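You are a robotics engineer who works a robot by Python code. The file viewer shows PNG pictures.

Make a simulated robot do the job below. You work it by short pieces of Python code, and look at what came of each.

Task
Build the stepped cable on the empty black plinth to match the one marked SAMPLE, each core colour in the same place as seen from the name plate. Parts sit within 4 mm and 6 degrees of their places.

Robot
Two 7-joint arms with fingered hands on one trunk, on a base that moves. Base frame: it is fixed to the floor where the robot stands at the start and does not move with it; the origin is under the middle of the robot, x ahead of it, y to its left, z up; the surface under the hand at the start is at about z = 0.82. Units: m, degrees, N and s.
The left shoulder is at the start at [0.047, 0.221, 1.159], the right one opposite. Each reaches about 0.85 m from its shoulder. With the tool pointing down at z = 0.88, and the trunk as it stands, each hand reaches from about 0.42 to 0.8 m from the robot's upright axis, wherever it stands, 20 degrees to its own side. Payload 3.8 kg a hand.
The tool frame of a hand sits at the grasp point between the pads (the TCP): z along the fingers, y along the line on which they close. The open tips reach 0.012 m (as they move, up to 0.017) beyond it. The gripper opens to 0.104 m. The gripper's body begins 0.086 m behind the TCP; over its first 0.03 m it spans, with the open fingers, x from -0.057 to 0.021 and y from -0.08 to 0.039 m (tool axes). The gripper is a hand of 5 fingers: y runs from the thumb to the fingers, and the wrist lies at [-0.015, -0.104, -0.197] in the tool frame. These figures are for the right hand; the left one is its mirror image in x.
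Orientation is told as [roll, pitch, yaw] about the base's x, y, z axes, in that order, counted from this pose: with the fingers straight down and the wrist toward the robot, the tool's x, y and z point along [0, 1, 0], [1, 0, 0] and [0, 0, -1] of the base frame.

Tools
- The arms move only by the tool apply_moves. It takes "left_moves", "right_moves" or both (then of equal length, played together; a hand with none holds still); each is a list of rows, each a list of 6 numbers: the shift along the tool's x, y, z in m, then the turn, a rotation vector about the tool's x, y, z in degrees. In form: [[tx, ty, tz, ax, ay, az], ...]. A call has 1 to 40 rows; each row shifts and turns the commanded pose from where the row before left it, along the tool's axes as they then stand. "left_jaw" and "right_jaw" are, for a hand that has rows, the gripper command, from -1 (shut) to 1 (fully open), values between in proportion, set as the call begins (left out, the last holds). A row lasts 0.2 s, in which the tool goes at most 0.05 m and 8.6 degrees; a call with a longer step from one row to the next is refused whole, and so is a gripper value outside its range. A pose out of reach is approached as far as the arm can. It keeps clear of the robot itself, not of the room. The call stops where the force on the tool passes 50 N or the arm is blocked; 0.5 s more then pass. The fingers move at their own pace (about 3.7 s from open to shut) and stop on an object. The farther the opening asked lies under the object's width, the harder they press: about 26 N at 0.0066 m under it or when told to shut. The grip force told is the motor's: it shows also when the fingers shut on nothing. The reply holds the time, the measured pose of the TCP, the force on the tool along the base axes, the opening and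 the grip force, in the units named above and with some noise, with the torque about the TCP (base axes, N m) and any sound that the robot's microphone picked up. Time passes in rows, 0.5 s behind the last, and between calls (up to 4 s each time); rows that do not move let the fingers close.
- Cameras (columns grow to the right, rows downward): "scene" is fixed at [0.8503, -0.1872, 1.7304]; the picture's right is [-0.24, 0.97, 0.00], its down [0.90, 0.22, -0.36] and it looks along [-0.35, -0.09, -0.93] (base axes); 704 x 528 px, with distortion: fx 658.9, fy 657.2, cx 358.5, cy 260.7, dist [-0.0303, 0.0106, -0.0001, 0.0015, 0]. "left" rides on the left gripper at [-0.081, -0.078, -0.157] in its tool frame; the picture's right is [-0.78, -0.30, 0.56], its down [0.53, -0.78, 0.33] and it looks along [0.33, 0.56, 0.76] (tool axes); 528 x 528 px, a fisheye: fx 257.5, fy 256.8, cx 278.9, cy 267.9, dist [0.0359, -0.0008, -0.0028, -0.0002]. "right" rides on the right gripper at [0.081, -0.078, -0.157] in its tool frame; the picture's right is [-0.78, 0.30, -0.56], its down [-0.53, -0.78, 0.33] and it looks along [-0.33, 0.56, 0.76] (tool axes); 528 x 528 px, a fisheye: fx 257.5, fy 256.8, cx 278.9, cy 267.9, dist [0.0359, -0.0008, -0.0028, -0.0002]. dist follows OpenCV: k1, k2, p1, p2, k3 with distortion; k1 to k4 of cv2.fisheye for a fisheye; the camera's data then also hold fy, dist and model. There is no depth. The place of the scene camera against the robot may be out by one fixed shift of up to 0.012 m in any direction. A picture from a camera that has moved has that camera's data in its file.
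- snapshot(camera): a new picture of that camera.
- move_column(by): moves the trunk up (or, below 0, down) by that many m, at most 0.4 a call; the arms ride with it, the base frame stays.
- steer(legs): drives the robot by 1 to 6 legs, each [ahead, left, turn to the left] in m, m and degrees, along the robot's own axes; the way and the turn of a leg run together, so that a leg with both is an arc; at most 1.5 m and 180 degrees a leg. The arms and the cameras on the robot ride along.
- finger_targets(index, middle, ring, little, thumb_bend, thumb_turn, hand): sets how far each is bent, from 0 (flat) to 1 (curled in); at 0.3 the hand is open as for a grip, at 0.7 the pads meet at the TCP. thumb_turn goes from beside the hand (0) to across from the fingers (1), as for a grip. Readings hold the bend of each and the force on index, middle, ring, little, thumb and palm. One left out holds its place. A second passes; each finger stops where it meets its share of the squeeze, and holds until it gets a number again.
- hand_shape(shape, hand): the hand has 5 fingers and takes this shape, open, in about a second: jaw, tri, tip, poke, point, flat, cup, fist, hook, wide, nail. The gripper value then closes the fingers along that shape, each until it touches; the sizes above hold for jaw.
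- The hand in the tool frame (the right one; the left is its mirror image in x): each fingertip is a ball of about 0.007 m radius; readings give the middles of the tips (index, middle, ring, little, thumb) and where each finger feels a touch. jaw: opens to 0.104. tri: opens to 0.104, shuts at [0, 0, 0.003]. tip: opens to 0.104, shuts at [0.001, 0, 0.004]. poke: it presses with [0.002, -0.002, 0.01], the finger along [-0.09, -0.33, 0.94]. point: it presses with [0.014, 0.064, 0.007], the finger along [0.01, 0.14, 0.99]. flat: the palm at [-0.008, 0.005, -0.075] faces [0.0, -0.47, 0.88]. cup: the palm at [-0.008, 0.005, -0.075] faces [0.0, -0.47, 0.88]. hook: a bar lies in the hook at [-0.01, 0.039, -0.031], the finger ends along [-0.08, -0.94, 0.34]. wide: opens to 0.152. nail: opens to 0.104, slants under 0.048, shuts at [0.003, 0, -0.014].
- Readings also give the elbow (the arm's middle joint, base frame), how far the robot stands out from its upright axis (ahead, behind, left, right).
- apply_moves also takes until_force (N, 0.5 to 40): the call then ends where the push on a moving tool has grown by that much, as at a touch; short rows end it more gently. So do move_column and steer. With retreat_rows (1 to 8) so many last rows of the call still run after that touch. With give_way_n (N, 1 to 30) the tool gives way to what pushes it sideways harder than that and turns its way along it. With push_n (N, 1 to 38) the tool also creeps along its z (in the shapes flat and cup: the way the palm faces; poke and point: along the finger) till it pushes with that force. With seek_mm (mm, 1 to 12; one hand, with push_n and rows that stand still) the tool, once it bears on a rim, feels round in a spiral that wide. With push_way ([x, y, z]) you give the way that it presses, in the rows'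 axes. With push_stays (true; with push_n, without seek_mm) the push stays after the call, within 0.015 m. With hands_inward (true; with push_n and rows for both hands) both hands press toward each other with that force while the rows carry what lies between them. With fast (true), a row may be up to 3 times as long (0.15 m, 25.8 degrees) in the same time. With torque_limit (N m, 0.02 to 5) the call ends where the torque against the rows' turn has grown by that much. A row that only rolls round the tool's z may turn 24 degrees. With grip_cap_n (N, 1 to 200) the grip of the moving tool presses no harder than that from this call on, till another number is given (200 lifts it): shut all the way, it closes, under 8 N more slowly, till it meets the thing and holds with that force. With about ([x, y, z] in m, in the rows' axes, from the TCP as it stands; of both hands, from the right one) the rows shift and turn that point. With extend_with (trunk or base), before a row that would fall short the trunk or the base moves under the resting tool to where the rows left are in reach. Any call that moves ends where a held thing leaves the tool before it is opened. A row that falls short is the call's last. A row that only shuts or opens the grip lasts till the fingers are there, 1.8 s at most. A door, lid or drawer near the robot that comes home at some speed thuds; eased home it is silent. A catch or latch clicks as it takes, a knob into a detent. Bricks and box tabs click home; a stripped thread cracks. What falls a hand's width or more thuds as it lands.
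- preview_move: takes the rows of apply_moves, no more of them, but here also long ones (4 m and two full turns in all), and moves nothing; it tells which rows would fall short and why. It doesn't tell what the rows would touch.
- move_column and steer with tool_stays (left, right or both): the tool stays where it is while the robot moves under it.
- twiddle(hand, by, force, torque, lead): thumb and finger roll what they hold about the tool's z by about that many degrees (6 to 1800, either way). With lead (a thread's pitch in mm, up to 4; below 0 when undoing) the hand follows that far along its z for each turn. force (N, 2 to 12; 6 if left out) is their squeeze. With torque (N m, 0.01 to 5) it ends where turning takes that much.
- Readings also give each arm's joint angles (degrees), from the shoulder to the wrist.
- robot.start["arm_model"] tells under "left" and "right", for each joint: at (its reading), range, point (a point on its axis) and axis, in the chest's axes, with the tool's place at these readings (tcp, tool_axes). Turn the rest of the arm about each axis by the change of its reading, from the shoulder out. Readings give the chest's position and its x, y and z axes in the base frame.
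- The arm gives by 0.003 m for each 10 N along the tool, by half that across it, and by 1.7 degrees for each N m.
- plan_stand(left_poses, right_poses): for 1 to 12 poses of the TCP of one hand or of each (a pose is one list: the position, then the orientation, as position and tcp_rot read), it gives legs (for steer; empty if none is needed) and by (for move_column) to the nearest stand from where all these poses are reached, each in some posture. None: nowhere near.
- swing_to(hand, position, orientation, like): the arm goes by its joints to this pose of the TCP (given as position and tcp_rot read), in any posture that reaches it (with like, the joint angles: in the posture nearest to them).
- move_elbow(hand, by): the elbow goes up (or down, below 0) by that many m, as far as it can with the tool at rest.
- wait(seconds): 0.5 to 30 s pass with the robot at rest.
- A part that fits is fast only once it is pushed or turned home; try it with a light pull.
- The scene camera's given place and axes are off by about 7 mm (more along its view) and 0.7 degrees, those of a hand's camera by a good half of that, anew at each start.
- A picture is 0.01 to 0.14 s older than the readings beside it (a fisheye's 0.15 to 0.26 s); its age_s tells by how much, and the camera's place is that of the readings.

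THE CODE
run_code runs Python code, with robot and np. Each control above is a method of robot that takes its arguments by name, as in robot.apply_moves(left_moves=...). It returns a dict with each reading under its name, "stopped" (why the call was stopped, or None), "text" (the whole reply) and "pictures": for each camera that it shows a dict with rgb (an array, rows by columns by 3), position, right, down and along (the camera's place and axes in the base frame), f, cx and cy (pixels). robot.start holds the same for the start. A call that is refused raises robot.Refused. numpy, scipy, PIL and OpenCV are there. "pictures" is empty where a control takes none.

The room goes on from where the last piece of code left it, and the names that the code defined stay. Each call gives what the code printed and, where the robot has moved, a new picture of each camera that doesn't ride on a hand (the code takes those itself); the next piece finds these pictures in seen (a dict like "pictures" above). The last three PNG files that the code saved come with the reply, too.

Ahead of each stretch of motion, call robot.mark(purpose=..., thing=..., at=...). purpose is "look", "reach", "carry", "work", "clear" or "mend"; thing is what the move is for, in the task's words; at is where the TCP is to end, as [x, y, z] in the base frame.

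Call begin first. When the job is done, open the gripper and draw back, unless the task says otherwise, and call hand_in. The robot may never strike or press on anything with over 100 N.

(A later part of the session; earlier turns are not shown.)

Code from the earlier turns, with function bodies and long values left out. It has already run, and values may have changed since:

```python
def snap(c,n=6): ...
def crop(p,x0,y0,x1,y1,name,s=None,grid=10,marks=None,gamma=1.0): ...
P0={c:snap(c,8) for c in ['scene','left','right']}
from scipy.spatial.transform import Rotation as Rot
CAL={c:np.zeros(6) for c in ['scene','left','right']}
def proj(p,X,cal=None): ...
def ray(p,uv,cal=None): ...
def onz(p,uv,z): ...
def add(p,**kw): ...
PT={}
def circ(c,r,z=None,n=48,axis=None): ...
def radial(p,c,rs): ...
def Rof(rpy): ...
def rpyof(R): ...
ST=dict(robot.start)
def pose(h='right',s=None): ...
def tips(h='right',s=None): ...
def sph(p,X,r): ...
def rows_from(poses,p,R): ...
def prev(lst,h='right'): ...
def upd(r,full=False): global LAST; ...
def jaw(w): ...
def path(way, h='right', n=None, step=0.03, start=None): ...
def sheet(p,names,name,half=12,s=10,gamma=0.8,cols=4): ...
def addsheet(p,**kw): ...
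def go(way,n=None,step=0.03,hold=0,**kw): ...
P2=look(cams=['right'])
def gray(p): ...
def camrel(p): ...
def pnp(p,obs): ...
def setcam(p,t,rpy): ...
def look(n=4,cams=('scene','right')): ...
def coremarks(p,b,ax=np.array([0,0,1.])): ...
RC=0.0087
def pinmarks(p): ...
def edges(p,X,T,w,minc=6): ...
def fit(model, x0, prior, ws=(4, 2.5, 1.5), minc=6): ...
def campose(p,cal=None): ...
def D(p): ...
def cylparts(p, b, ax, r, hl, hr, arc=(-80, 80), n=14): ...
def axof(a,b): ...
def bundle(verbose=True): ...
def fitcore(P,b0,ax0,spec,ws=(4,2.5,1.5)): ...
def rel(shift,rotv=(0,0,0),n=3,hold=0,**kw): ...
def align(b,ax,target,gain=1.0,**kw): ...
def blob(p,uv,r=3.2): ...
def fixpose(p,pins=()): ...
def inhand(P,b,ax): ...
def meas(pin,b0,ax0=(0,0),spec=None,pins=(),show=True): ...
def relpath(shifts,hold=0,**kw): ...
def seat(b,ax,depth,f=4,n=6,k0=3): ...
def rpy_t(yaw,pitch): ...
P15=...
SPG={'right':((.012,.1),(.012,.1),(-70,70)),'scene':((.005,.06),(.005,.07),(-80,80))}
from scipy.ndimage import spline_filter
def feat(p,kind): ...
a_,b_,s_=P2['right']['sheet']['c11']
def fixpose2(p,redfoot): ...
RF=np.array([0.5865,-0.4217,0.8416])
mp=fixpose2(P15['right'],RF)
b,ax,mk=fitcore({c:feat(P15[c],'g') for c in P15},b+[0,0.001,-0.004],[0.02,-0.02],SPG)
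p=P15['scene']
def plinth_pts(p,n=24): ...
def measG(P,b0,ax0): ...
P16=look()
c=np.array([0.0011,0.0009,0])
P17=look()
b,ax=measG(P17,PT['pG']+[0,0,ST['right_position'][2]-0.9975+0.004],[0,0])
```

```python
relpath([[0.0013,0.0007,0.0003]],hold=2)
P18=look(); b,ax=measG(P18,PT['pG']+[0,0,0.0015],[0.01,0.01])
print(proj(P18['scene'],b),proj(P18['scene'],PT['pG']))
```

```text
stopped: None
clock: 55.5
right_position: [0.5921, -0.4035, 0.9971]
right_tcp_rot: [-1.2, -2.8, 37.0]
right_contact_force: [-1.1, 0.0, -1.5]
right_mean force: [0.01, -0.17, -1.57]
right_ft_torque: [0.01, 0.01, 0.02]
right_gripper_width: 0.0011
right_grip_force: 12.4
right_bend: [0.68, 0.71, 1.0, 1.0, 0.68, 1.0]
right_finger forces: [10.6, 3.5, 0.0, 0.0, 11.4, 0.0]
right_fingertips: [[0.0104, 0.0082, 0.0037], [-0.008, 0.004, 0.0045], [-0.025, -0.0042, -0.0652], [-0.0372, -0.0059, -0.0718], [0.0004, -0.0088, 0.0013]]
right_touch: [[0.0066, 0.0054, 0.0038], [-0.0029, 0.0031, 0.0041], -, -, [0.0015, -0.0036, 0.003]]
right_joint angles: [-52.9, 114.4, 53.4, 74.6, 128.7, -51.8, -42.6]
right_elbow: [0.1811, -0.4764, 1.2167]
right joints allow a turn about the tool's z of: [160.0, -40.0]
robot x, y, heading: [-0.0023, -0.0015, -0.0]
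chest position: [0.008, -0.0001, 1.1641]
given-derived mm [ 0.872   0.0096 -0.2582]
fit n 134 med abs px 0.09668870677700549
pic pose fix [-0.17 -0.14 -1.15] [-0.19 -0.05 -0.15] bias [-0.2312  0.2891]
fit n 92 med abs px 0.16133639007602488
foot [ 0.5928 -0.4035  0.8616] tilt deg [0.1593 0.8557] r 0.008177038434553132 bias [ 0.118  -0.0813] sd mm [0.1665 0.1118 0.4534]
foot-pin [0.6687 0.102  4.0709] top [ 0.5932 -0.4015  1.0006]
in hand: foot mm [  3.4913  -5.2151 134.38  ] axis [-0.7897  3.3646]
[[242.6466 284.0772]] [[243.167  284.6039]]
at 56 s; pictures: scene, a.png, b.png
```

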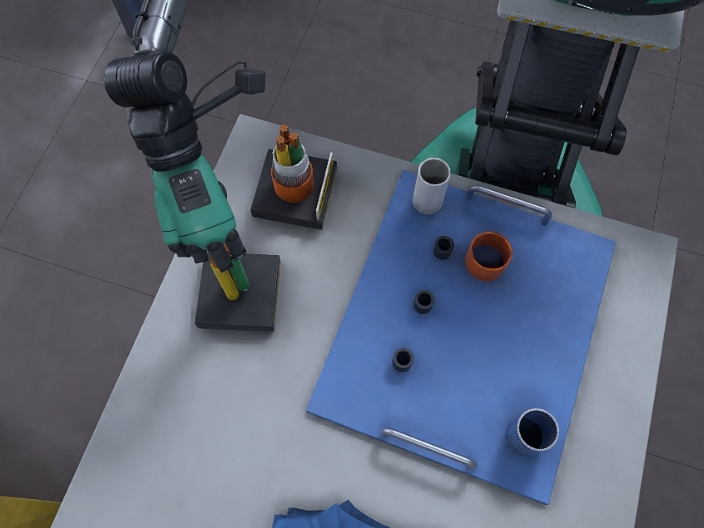

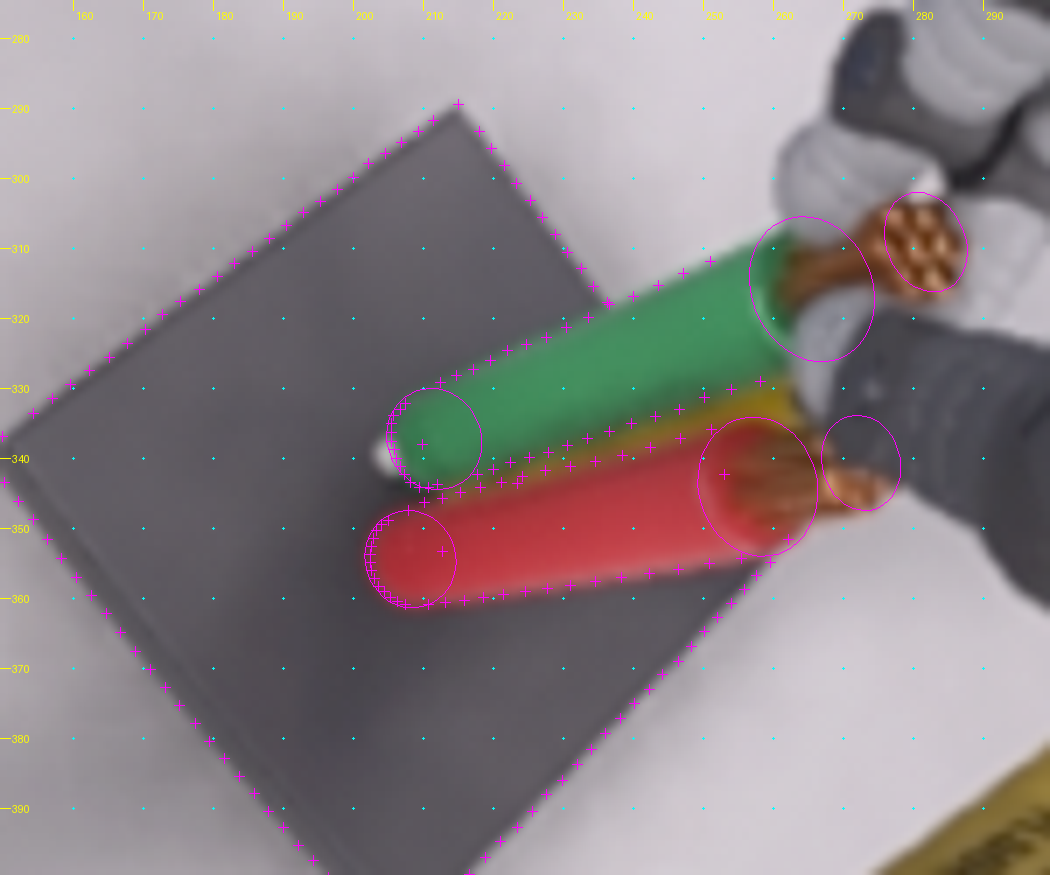

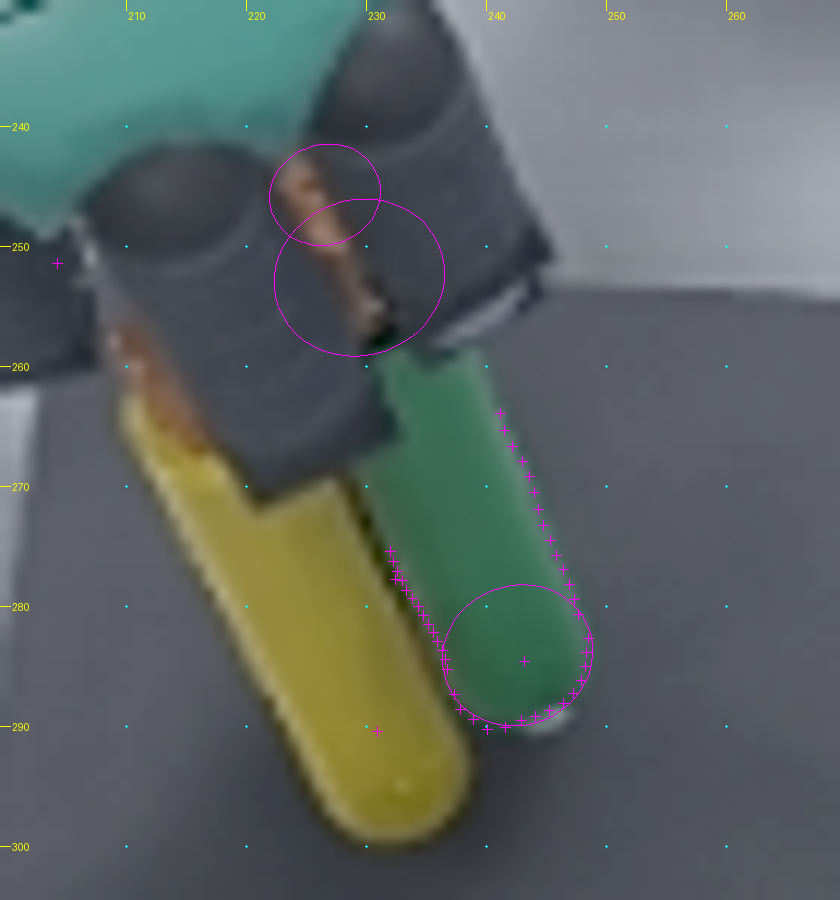

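```python
c=np.array([-0.0004,0.0,0])
relpath([c+[0,0,-0.001],c+[0,0,-0.0025],c+[0,0,-0.004],c+[0,0,-0.006],c+[0,-0.0003,-0.008],c+[0,-0.0005,-0.0095]],until_force=2.5)
P19=look(); b,ax=measG(P19,PT['pG']+[0,0,ST['right_position'][2]-0.9971+0.002],[0,0.01])
print(proj(P19['scene'],b),proj(P19['scene'],PT['pG']))
```

```text
stopped: stopped in row 4 (right hand): the force on the tool changed by as much as was asked; the commanded pose now lies on the row's line, as far along as the tool got
clock: 56.8
right_position: [0.5917, -0.4035, 0.9969]
right_tcp_rot: [-1.2, -2.8, 37.0]
right_contact_force: [0.7, 0.3, 0.0]
right_ft_torque: [-0.01, -0.01, -0.02]
right_gripper_width: 0.0005
right_grip_force: 12.1
right_bend: [0.68, 0.71, 1.0, 1.0, 0.68, 1.0]
right_finger forces: [10.5, 4.4, 0.0, 0.0, 10.5, 0.0]
right_fingertips: [[0.0104, 0.0082, 0.0037], [-0.008, 0.004, 0.0045], [-0.025, -0.0042, -0.0652], [-0.0372, -0.0059, -0.0718], [0.0017, -0.0096, 0.0022]]
right_touch: [[0.0068, 0.0048, 0.0041], [-0.0053, 0.0026, 0.0065], -, -, [0.0016, -0.0039, 0.0029]]
right_joint angles: [-52.8, 114.4, 53.3, 74.7, 128.7, -51.7, -42.6]
right_elbow: [0.1811, -0.4764, 1.2167]
right joints allow a turn about the tool's z of: [160.0, -40.0]
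robot x, y, heading: [-0.0023, -0.0015, -0.0]
chest position: [0.0079, 0.0, 1.1641]
stopped in row 4 (right hand): the force on the tool changed by as much as was asked; the commanded pose now lies on the row's line, as far along as the tool got
given-derived mm [ 0.772   0.1096 -0.3582]
fit n 137 med abs px 0.10513193121034634
pic pose fix [ 0.3   0.24 -1.21] [-0.26 -0.03 -0.15] bias [-0.2194  0.4019]
fit n 92 med abs px 0.10917184498091981
foot [ 0.593  -0.4023  0.8616] tilt deg [-0.7719  0.4181] r 0.008091136889352892 bias [ 0.0314 -0.0033] sd mm [0.1687 0.1143 0.4512]
foot-pin [0.8712 1.316  4.0502] top [ 0.5911 -0.4013  1.0006]
in hand: foot mm [  4.2949  -4.2885 134.1406] axis [-0.6281  2.2967]
[[243.4331 284.4205]] [[243.167  284.6039]]
at 57 s; pictures: scene, a.png, b.png
```

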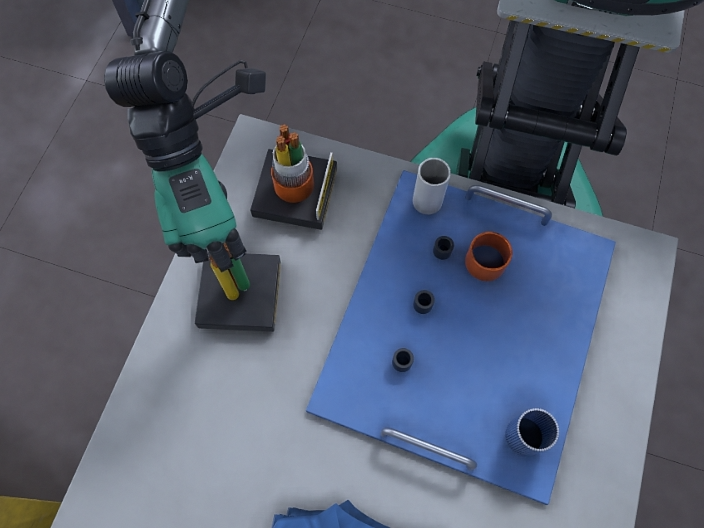

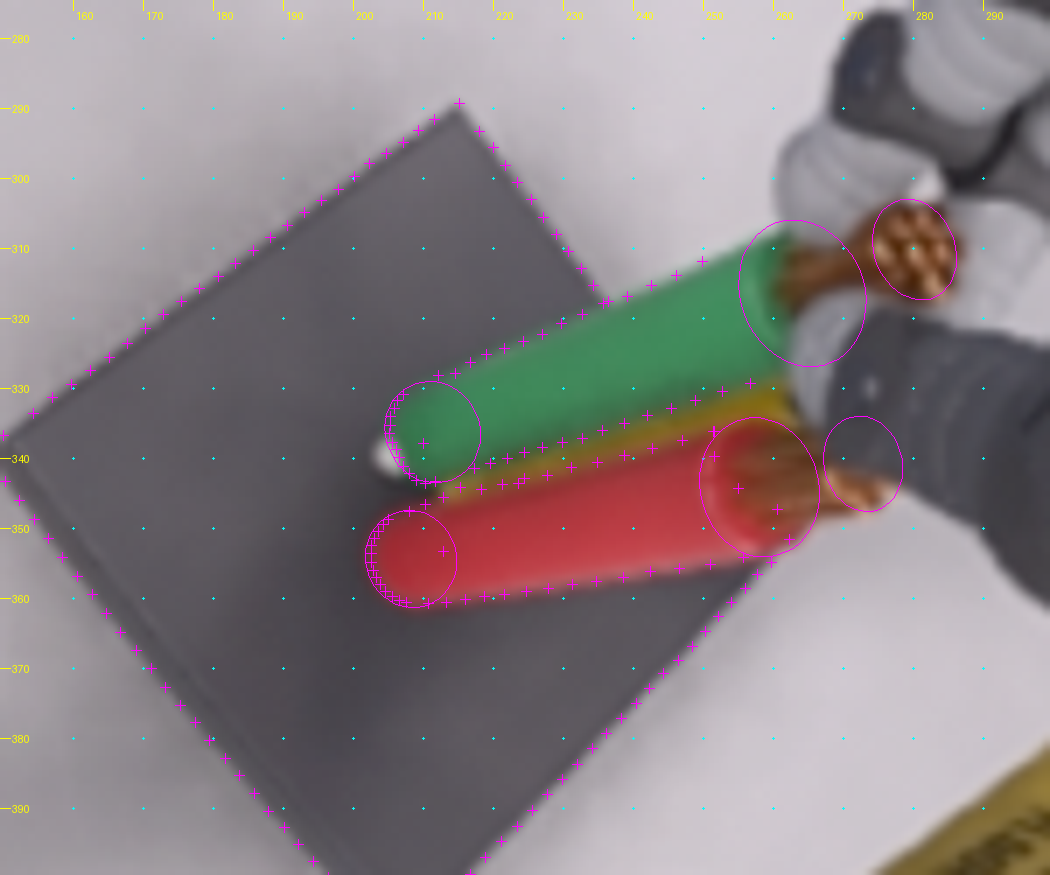

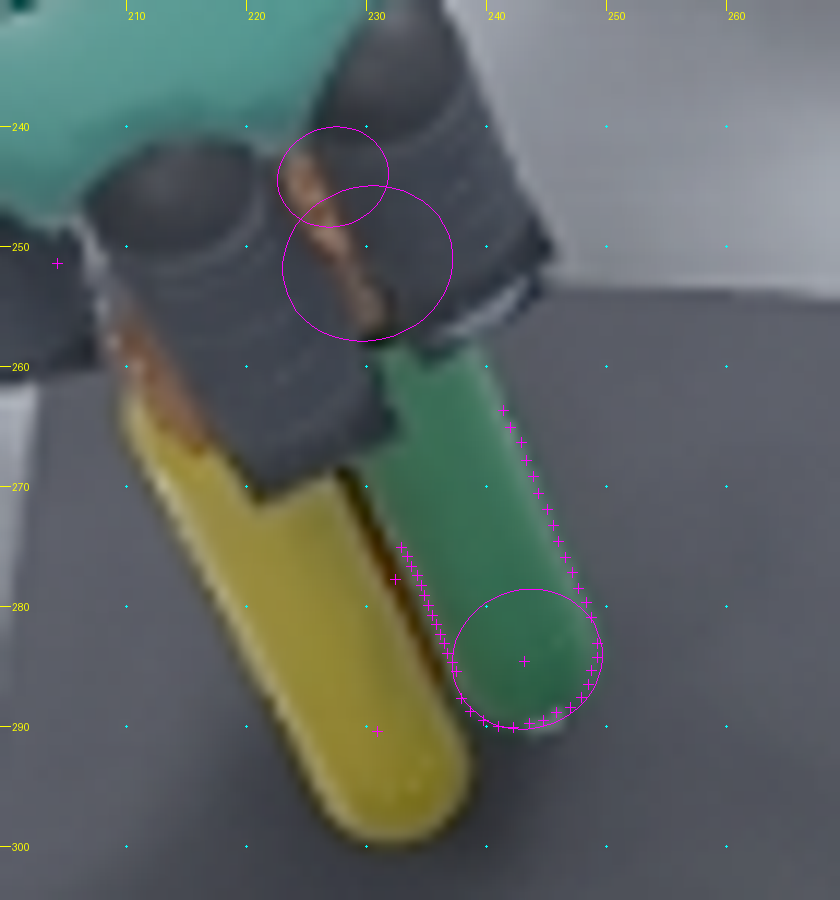

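```python
def truetool(p):
    t0,Rc0=campose(p,CAL['right']); t1,Rc1=campose(p); Q=Rc1@Rc0.T
    return t1+Q@(p['tcp']-t0),Q@p['Rt']
for P in (P17,P18,P19):
    tt,RR=truetool(P['right']); print('tcp',tt)
    for n,f in (('Y',[0.6047,-0.418]),('R',RF[:2]),('Gpin',PT['pG'][:2])): print(n,RR.T@(np.r_[f,0.9805]-tt)*1000)
print('G top',RR.T@(b+ax*.139-tt)*1000)
crop(P19['right'],240,270,330,360,'a.png',gamma=.8)
```

```text
tcp [ 0.5907 -0.4052  0.9957]
Y [-18.2571   2.7866  15.7808]
R [-10.3065 -13.9672  14.7657]
Gpin [ 0.7561  1.3675 15.2604]
tcp [ 0.592  -0.4045  0.9961]
Y [-18.0642   1.2813  16.1372]
R [-10.129  -15.4813  15.1475]
Gpin [ 0.9474 -0.1557 15.6104]
tcp [ 0.592  -0.4043  0.9958]
Y [-18.2061   1.1915  15.8671]
R [-10.271  -15.5719  14.8892]
Gpin [ 0.8052 -0.2454 15.3268]
G top [ 2.7712  1.2833 -4.7393]
at 57 s; pictures: a.png
```

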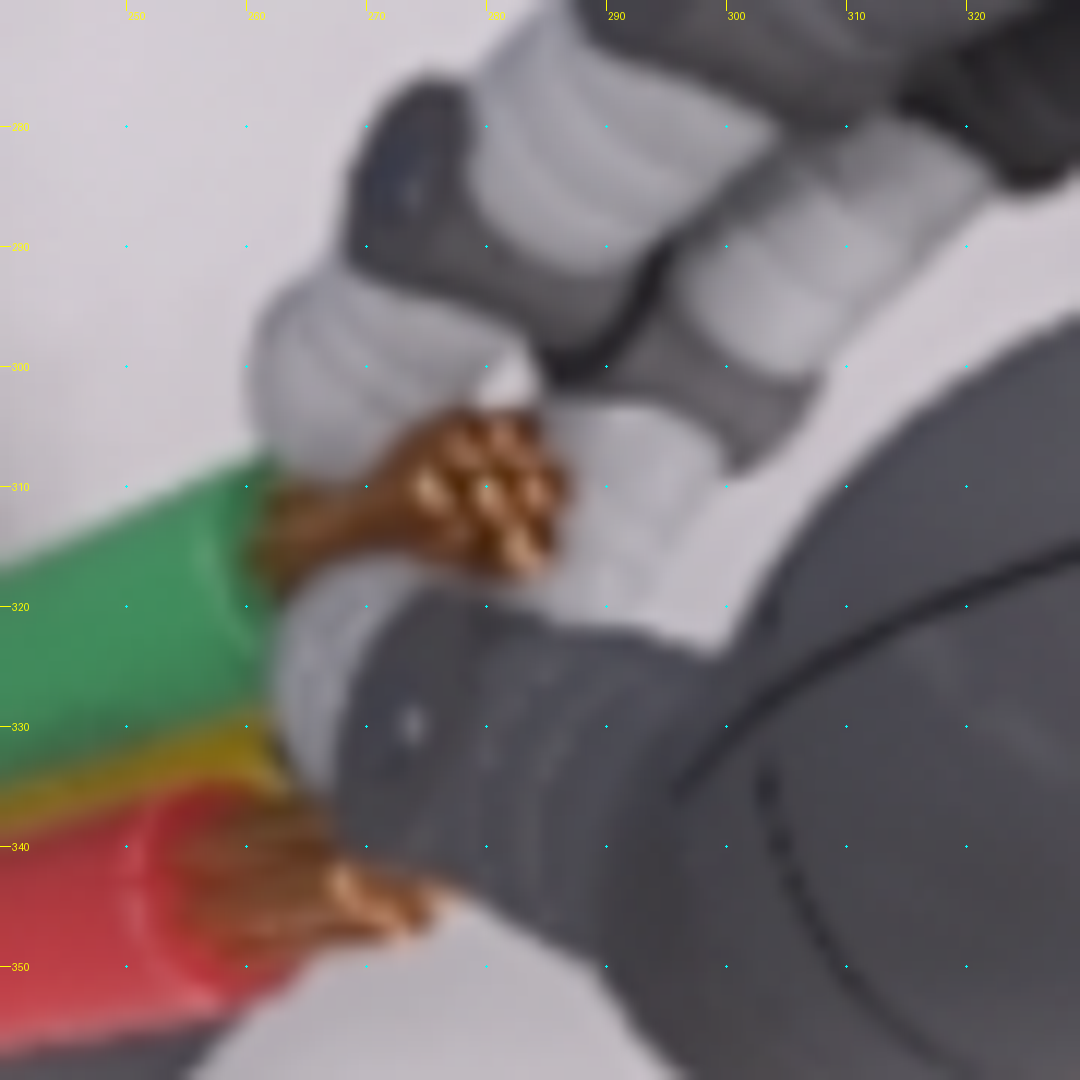

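```python
rel([-0.0032,0.0026,0.0005],np.array([-3.4,-2.4,0])/134,n=3,hold=2)
P20=look(); b,ax=measG(P20,PT['pG']+[0,0,0.004],[-0.02,0.03])
print(proj(P20['scene'],b),proj(P20['scene'],PT['pG']))
def clearance(P):
    tt,RR=truetool(P['right']); print('tcp',tt)
    for n,f in (('Y',[0.6047,-0.418]),('R',RF[:2])): print(n,RR.T@(np.r_[f,0.9805]-tt)*1000)
clearance(P20)
```

```text
stopped: None
clock: 57.8
right_position: [0.5893, -0.3998, 0.9974]
right_tcp_rot: [-2.8, -3.2, 37.1]
right_contact_force: [-0.1, 0.2, -1.2]
right_mean force: [-0.17, 0.01, -1.19]
right_ft_torque: [0.0, 0.02, 0.0]
right_gripper_width: 0.0003
right_grip_force: 11.9
right_bend: [0.68, 0.71, 1.0, 1.0, 0.68, 1.0]
right_finger forces: [10.6, 3.1, 0.1, 0.0, 10.3, 0.0]
right_fingertips: [[0.0104, 0.0082, 0.0037], [-0.008, 0.004, 0.0045], [-0.025, -0.0042, -0.0652], [-0.0372, -0.0059, -0.0718], [0.0009, -0.0088, 0.0029]]
right_touch: [[0.0073, 0.0051, 0.0041], [-0.0029, 0.0035, 0.0039], -, -, [0.0018, -0.0043, 0.0032]]
right_joint angles: [-51.2, 112.8, 52.5, 78.0, 125.9, -50.0, -41.0]
right_elbow: [0.1715, -0.4809, 1.212]
right joints allow a turn about the tool's z of: [160.0, -50.0]
robot x, y, heading: [-0.0023, -0.0015, -0.0]
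chest position: [0.008, -0.0002, 1.1641]
given-derived mm [-1.3724 -0.8593 -0.3333]
fit n 136 med abs px 0.1276168696212611
pic pose fix [ 0.03 -0.65 -2.25] [-0.4   0.13 -0.21] bias [-0.1375  0.4195]
fit n 92 med abs px 0.14766303342085801
foot [ 0.5914 -0.4022  0.8617] tilt deg [-1.8288  1.3607] r 0.00808003037419644 bias [0.0642 0.0458] sd mm [0.1646 0.1117 0.421 ]
foot-pin [-0.733   1.4126  4.124 ] top [ 0.587  -0.3989  1.0005]
in hand: foot mm [  5.3579  -4.8443 133.191 ] axis [-0.8601  2.2071]
[[243.847  283.3728]] [[243.167  284.6039]]
tcp [ 0.5889 -0.4019  0.995 ]
Y [-21.5101   2.2331  15.8091]
R [-13.595  -14.5209  14.5512]
at 58 s; pictures: scene, a.png, b.png
```

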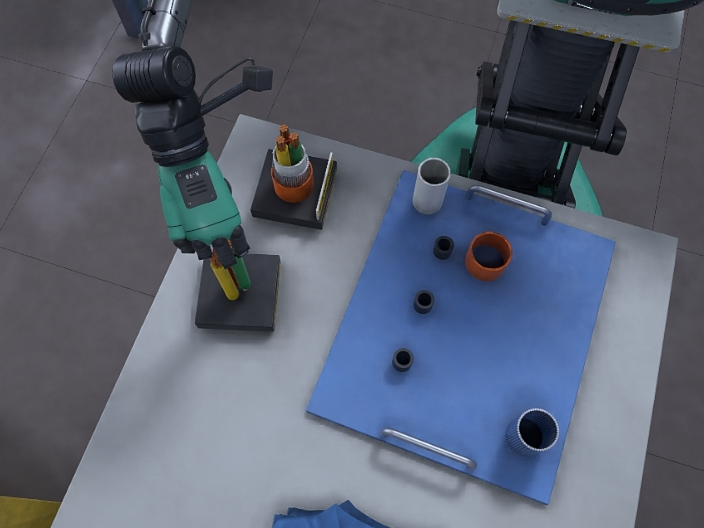

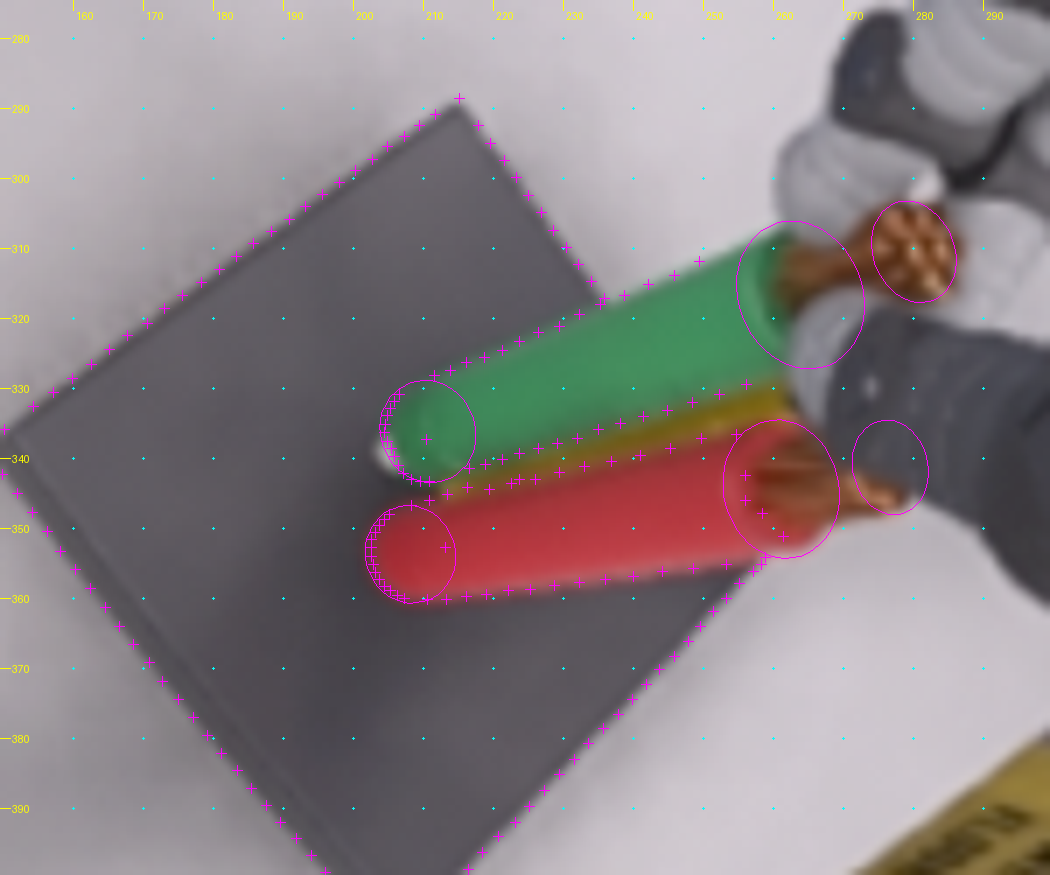

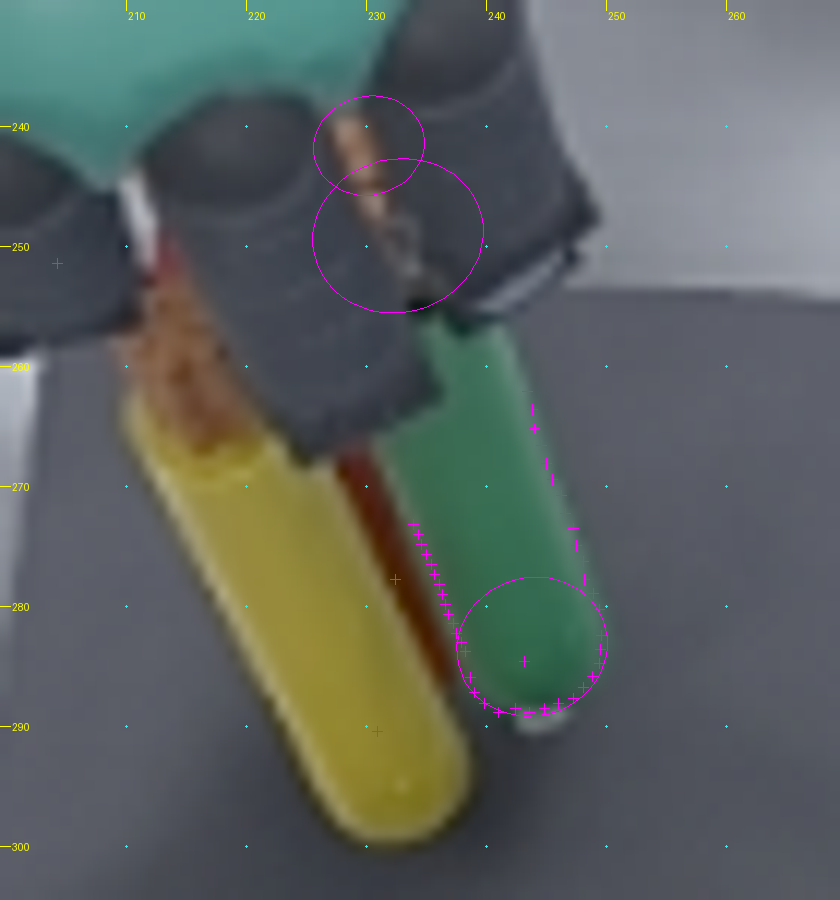

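```python
t,R=pose(); Q=Rot.from_rotvec(np.array([-0.6,-0.3,0])/134).as_matrix()@R
c=np.array([0.0003,-0.0006,0])
poses=[(t+c+[0,0,-d],Q) for d in (0.0008,0.002,0.004,0.006,0.008,0.010,0.012)]
upd(robot.apply_moves(right_moves=rows_from(poses,t,R),until_force=2.5))
P21=look(); b,ax=measG(P21,PT['pG']+[0,0,ST['right_position'][2]-0.9974+0.004],[-0.03,0.03])
print(proj(P21['scene'],b),proj(P21['scene'],PT['pG'])); clearance(P21)
```

```text
stopped: None
clock: 59.8
right_position: [0.5889, -0.4008, 0.9873]
right_tcp_rot: [-3.4, -3.0, 37.2]
right_contact_force: [0.3, -0.3, -1.4]
right_ft_torque: [0.0, 0.03, -0.02]
right_gripper_width: 0.0003
right_grip_force: 11.4
right_bend: [0.68, 0.71, 1.0, 1.0, 0.68, 1.0]
right_finger forces: [10.6, 3.2, 0.1, 0.1, 10.5, 0.0]
right_fingertips: [[0.0104, 0.0082, 0.0037], [-0.008, 0.004, 0.0045], [-0.025, -0.0042, -0.0652], [-0.0372, -0.0059, -0.0718], [0.0009, -0.0088, 0.0029]]
right_touch: [[0.0078, 0.0051, 0.0033], [-0.0044, 0.0026, 0.0041], -, -, [0.0019, -0.0035, 0.0032]]
right_joint angles: [-52.3, 113.0, 52.1, 78.0, 125.9, -48.5, -41.7]
right_elbow: [0.1727, -0.4817, 1.211]
right joints allow a turn about the tool's z of: [160.0, -50.0]
robot x, y, heading: [-0.0023, -0.0015, -0.0]
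chest position: [0.008, -0.0001, 1.1641]
given-derived mm [ 0.5732 -0.9589 -1.6946]
fit n 136 med abs px 0.12072558336597548
pic pose fix [ 2.52  0.37 -3.57] [-0.42  0.18 -0.26] bias [-0.1208  0.4921]
fit n 92 med abs px 0.14731523645050393
foot [ 0.5928 -0.404   0.8482] tilt deg [-1.1978  2.1888] r 0.00811813823744794 bias [ 0.0587 -0.021 ] sd mm [0.1703 0.114  0.4427]
foot-pin [ 0.6474 -0.3338 -9.3568] top [ 0.5899 -0.3987  0.987 ]
in hand: foot mm [  5.8236  -5.7697 135.111 ] axis [-1.1512  2.9568]
[[243.8018 287.1878]] [[243.167  284.6039]]
tcp [ 0.5908 -0.402   0.9835]
Y [-20.857    1.3283   4.3916]
R [-12.937  -15.4229   3.1272]
at 60 s; pictures: scene, a.png, b.png
```

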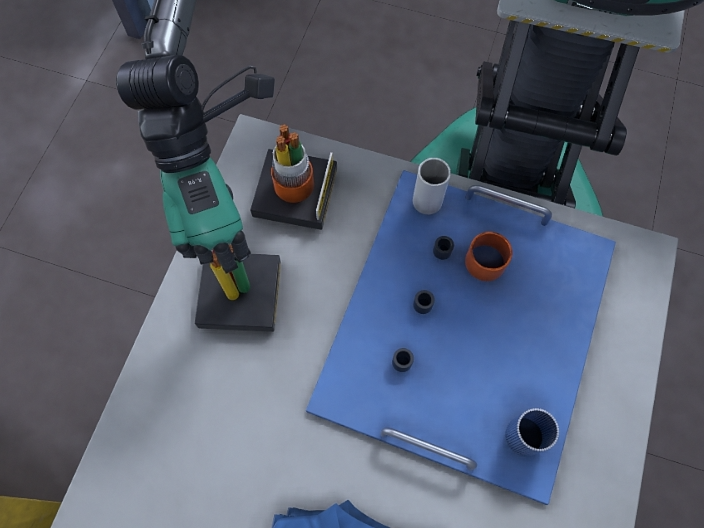

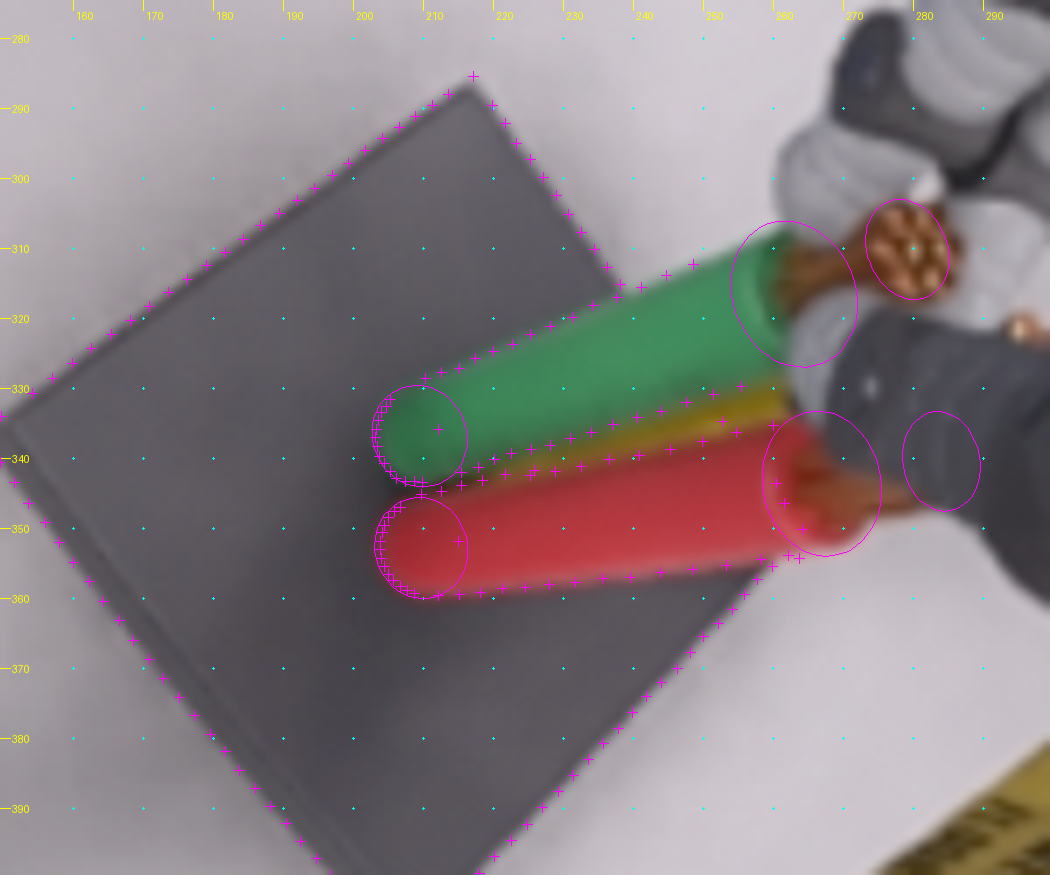

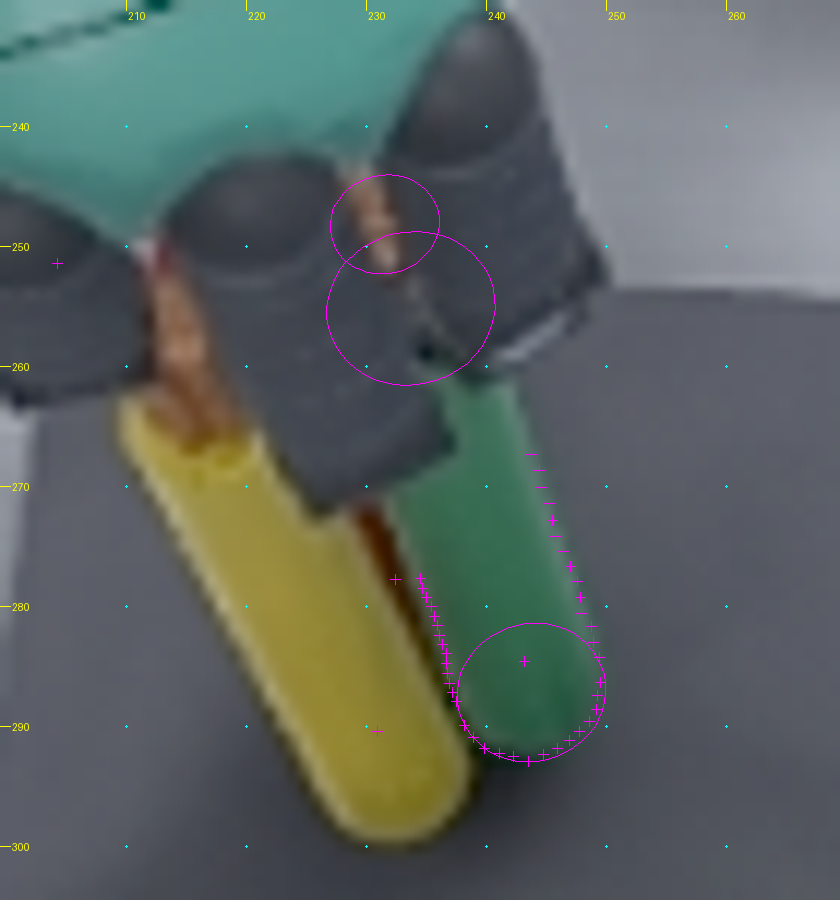

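```python
relpath([[0,0,-d] for d in (0.0025,0.005,0.007,0.0085,0.010)],until_force=2.5)
t,R=pose()
assert t[2]<0.984
robot.mark(purpose='clear',thing='green core',at=[t[0],t[1],1.03])
upd(robot.apply_moves(right_moves=[[0]*6],right_jaw=jaw(0.024)))
assert ST['right_gripper_width']>0.02
rel([0,0,0.05],n=5)
P22=look(); mp=fixpose2(P22['right'],RF)
for c,f,box in (('right','a.png',(150,275,300,400)),('scene','b.png',(190,220,290,320))):
    p=P22[c]; crop(p,*box,f,marks=sum([coremarks(p,PT[k]-[0,0,.016]) for k in('pR','pY','pG')],[]),gamma=.8)
```

```text
stopped: stopped in row 5 (right hand): the force on the tool changed by as much as was asked; the commanded pose now lies on the row's line, as far along as the tool got
clock: 61.5
right_position: [0.589, -0.4014, 0.9783]
right_tcp_rot: [-3.3, -2.9, 37.0]
right_contact_force: [0.0, -0.3, -0.8]
right_ft_torque: [0.01, 0.0, -0.01]
right_gripper_width: 0.0003
right_grip_force: 12.1
right_bend: [0.68, 0.71, 1.0, 1.0, 0.68, 1.0]
right_finger forces: [10.4, 3.2, 0.0, 0.0, 10.5, 0.1]
right_fingertips: [[0.0104, 0.0082, 0.0037], [-0.008, 0.004, 0.0045], [-0.025, -0.0042, -0.0652], [-0.0372, -0.0059, -0.0718], [0.0009, -0.0088, 0.0029]]
right_touch: [[0.0078, 0.005, 0.0044], [-0.0028, 0.0027, 0.0037], -, -, [0.002, -0.0036, 0.003]]
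right_joint angles: [-50.3, 113.7, 48.1, 78.3, 128.3, -46.8, -42.9]
right_elbow: [0.1773, -0.4791, 1.2144]
right joints allow a turn about the tool's z of: [160.0, -50.0]
robot x, y, heading: [-0.0023, -0.0015, -0.0]
chest position: [0.0081, -0.0001, 1.1637]
stopped in row 5 (right hand): the force on the tool changed by as much as was asked; the commanded pose now lies on the row's line, as far along as the tool got
stopped: None
clock: 63.0
right_position: [0.5891, -0.4013, 0.9779]
right_tcp_rot: [-3.3, -2.9, 37.1]
right_contact_force: [0.9, 0.3, -0.4]
right_mean force: [-0.19, 0.0, -0.07]
right_ft_torque: [-0.01, 0.01, 0.01]
right_gripper_width: 0.0254
right_grip_force: 0.1
right_bend: [0.6, 0.61, 0.96, 0.97, 0.6, 1.0]
right_finger forces: [0.0, 0.0, 0.1, 0.0, 0.1, 0.0]
right_fingertips: [[0.0093, 0.0186, 0.0038], [-0.0079, 0.0191, 0.0038], [-0.0254, -0.0069, -0.0561], [-0.037, -0.0071, -0.0624], [-0.0004, -0.0196, 0.0025]]
right_joint angles: [-50.4, 113.7, 48.1, 78.2, 128.3, -46.7, -43.0]
right_elbow: [0.1773, -0.4791, 1.2144]
right joints allow a turn about the tool's z of: [160.0, -50.0]
robot x, y, heading: [-0.0023, -0.0015, -0.0]
chest position: [0.008, 0.0, 1.1637]
stopped: None
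clock: 64.5
right_position: [0.5897, -0.401, 1.0289]
right_tcp_rot: [-3.3, -3.0, 37.2]
right_contact_force: [0.1, -0.1, 0.5]
right_ft_torque: [-0.01, -0.03, 0.01]
right_gripper_width: 0.0255
right_grip_force: 0.1
right_bend: [0.61, 0.61, 0.95, 0.96, 0.6, 1.0]
right_finger forces: [0.0, 0.1, 0.0, 0.1, 0.1, 0.1]
right_fingertips: [[0.0093, 0.0186, 0.0038], [-0.0079, 0.0191, 0.0038], [-0.0244, -0.0072, -0.0555], [-0.0375, -0.0089, -0.0623], [-0.0004, -0.0196, 0.0025]]
right_joint angles: [-45.2, 114.6, 48.9, 76.8, 127.6, -52.6, -40.5]
right_elbow: [0.1695, -0.4779, 1.2293]
right joints allow a turn about the tool's z of: [160.0, -50.0]
robot x, y, heading: [-0.0023, -0.0015, -0.0]
chest position: [0.008, 0.0, 1.1637]
given-derived mm [-0.2806  1.2574  0.4476]
fit n 142 med abs px 0.11045903261203742
pic pose fix [-0.4  -0.92 -1.96] [-0.22  0.12 -0.23] bias [-0.3197  0.1677]
at 65 s; pictures: scene, a.png, b.png
```

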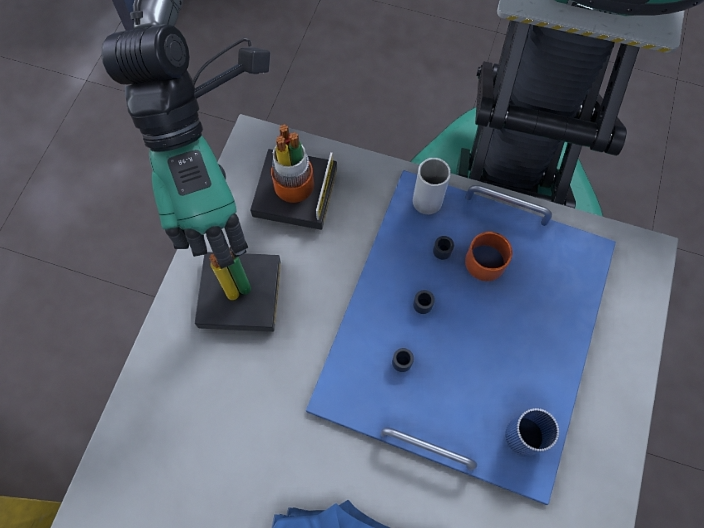

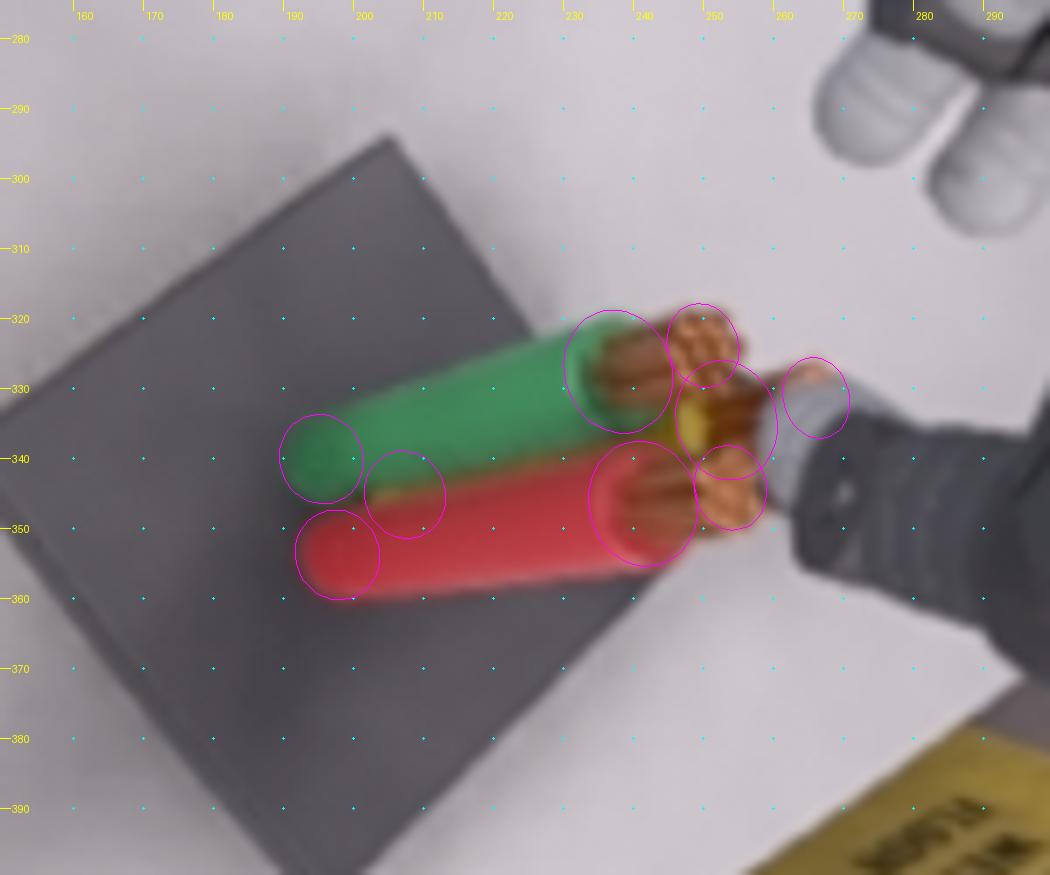

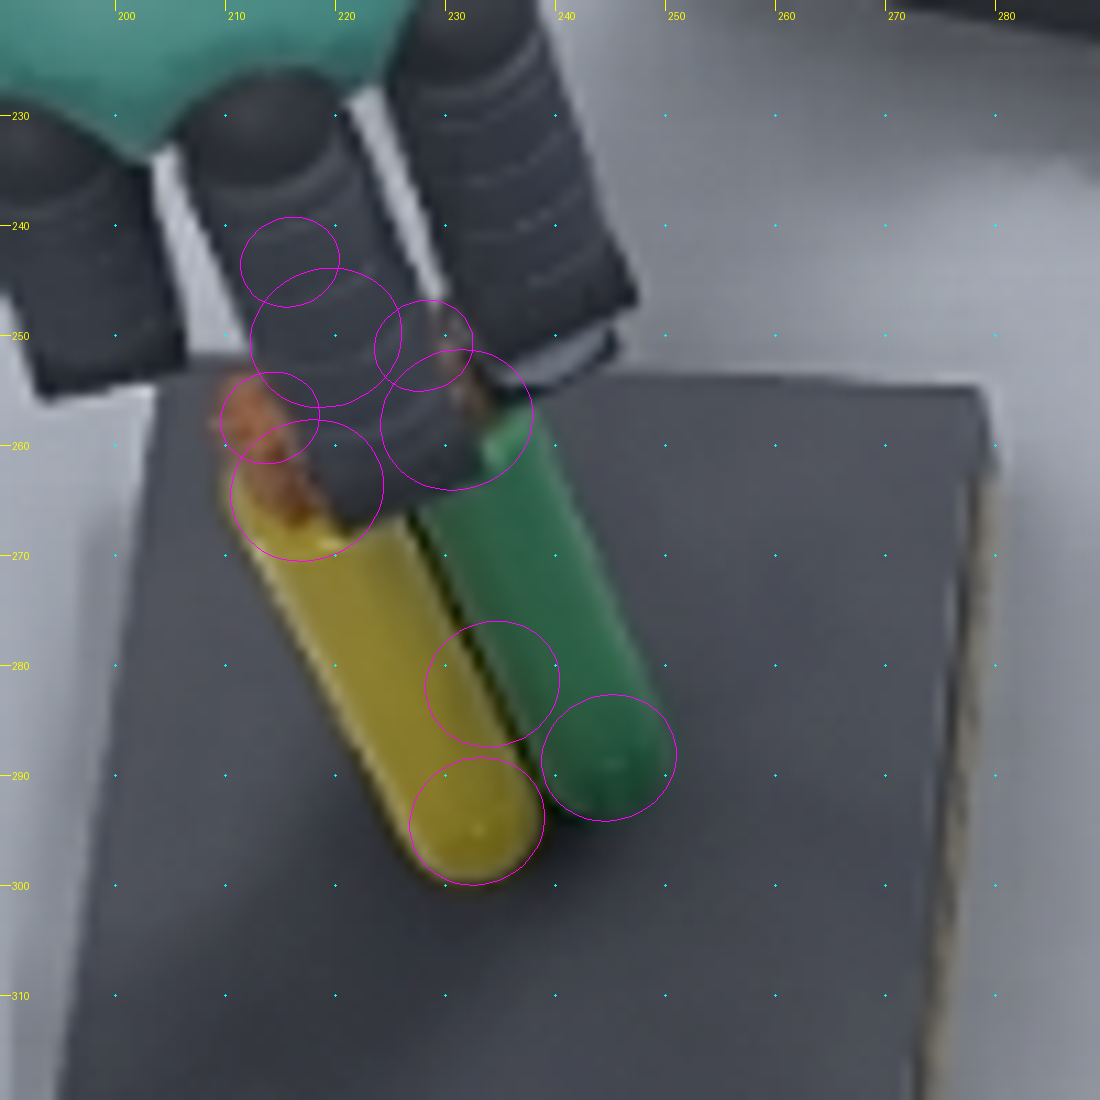

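```python
def prev6(lst,h='right'):
    rows=rows_from([(np.array(l[:3]),Rof(l[3:])) for l in lst],*pose(h))
    print(robot.preview_move(**{h+'_moves':rows})['text'].split('\nright fingertips')[0])
C0=np.mean([PT[k] for k in('pR','pY','pG')],0); print(C0)
W,A,O=PT['W'],PT['A'],PT['O']
for roll in (30,40):
  for yaw in (-20,0,20,35):
    print('--',roll,yaw)
    o=[roll,0,yaw]; o2=[roll,0,0]
    prev6([[W[0],W[1],0.98]+o,[W[0],W[1],0.895]+o,[W[0],W[1],1.0]+o,[C0[0],C0[1],1.06]+o2,[C0[0],C0[1],0.91]+o2])
for yaw in (-40,-20,0,20):
    print('A',yaw); o=[40,0,yaw]; o2=[40,0,0]
    prev6([[C0[0],C0[1],1.03]+o2,[A[0],A[1],0.95]+o,[A[0],A[1],0.875]+o,[C0[0],C0[1],1.05]+o2,[C0[0],C0[1],0.89]+o2])
    print('O',yaw)
    prev6([[C0[0],C0[1],1.03]+o2,[O[0],O[1],0.95]+o,[O[0],O[1],0.857]+o,[C0[0],C0[1],1.03]+o2,[C0[0],C0[1],0.87]+o2])
```

```text
[ 0.5944 -0.4142  0.8575]
-- 30 -20
right hand would fall short: row 1, 2, 3, 4 (row 1: joint 4 at its end (1 is at the shoulder); short by 0.051 m and 11.0 degrees; another posture of the arm reaches the last pose; with extend_with the robot looks for a place from which the rows are in reach)
-- 30 0
right hand would fall short: row 1, 2, 3 (row 1: joint 4 at its end (1 is at the shoulder); short by 0.009 m and 1.0 degrees; another posture of the arm reaches the last pose; with extend_with the robot looks for a place from which the rows are in reach)
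-- 30 20
every row is in reach
-- 30 35
every row is in reach
-- 40 -20
right hand would fall short: row 1, 2, 3, 4 (row 1: joint 4 at its end (1 is at the shoulder); short by 0.048 m and 11.0 degrees; another posture of the arm reaches the last pose; with extend_with the robot looks for a place from which the rows are in reach)
-- 40 0
every row is in reach
-- 40 20
right hand would fall short: row 5 (row 5: joint 1, 5 at its end (1 is at the shoulder); short by 0.02 m and 0.0 degrees; another posture of the arm reaches the last pose; with extend_with the robot looks for a place from which the rows are in reach)
-- 40 35
right hand would fall short: row 5 (row 5: joint 1, 5 at its end (1 is at the shoulder); short by 0.02 m and 0.0 degrees; another posture of the arm reaches the last pose; with extend_with the robot looks for a place from which the rows are in reach)
A -40
right hand would fall short: row 2, 3, 4, 5 (row 2: joint 1, 2 at its end (1 is at the shoulder); short by 0.09 m and 8.0 degrees; another posture of the arm reaches the last pose; with extend_with the robot looks for a place from which the rows are in reach)
O -40
right hand would fall short: row 3 (row 3: joint 1, 7 at its end (1 is at the shoulder); short by 0.018 m and 0.0 degrees; another posture of the arm reaches the last pose; with extend_with the robot looks for a place from which the rows are in reach)
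A -20
right hand would fall short: row 2, 3, 4, 5 (row 2: joint 1, 2 at its end (1 is at the shoulder); short by 0.077 m and 3.0 degrees; another posture of the arm reaches the last pose; with extend_with the robot looks for a place from which the rows are in reach)
O -20
every row is in reach
A 0
right hand would fall short: row 2, 3, 4, 5 (row 2: joint 1, 2 at its end (1 is at the shoulder); short by 0.087 m and 0.0 degrees; another posture of the arm reaches the last pose; with extend_with the robot looks for a place from which the rows are in reach)
O 0
every row is in reach
A 20
right hand would fall short: row 2, 3, 4, 5 (row 2: joint 1, 2, 5 at its end (1 is at the shoulder); short by 0.124 m and 6.0 degrees; another posture of the arm reaches the last pose; with extend_with the robot looks for a place from which the rows are in reach)
O 20
right hand would fall short: row 5 (row 5: joint 1, 5 at its end (1 is at the shoulder); short by 0.061 m and 0.0 degrees; another posture of the arm reaches the last pose; with extend_with the robot looks for a place from which the rows are in reach)
at 65 s; pictures: scene
```

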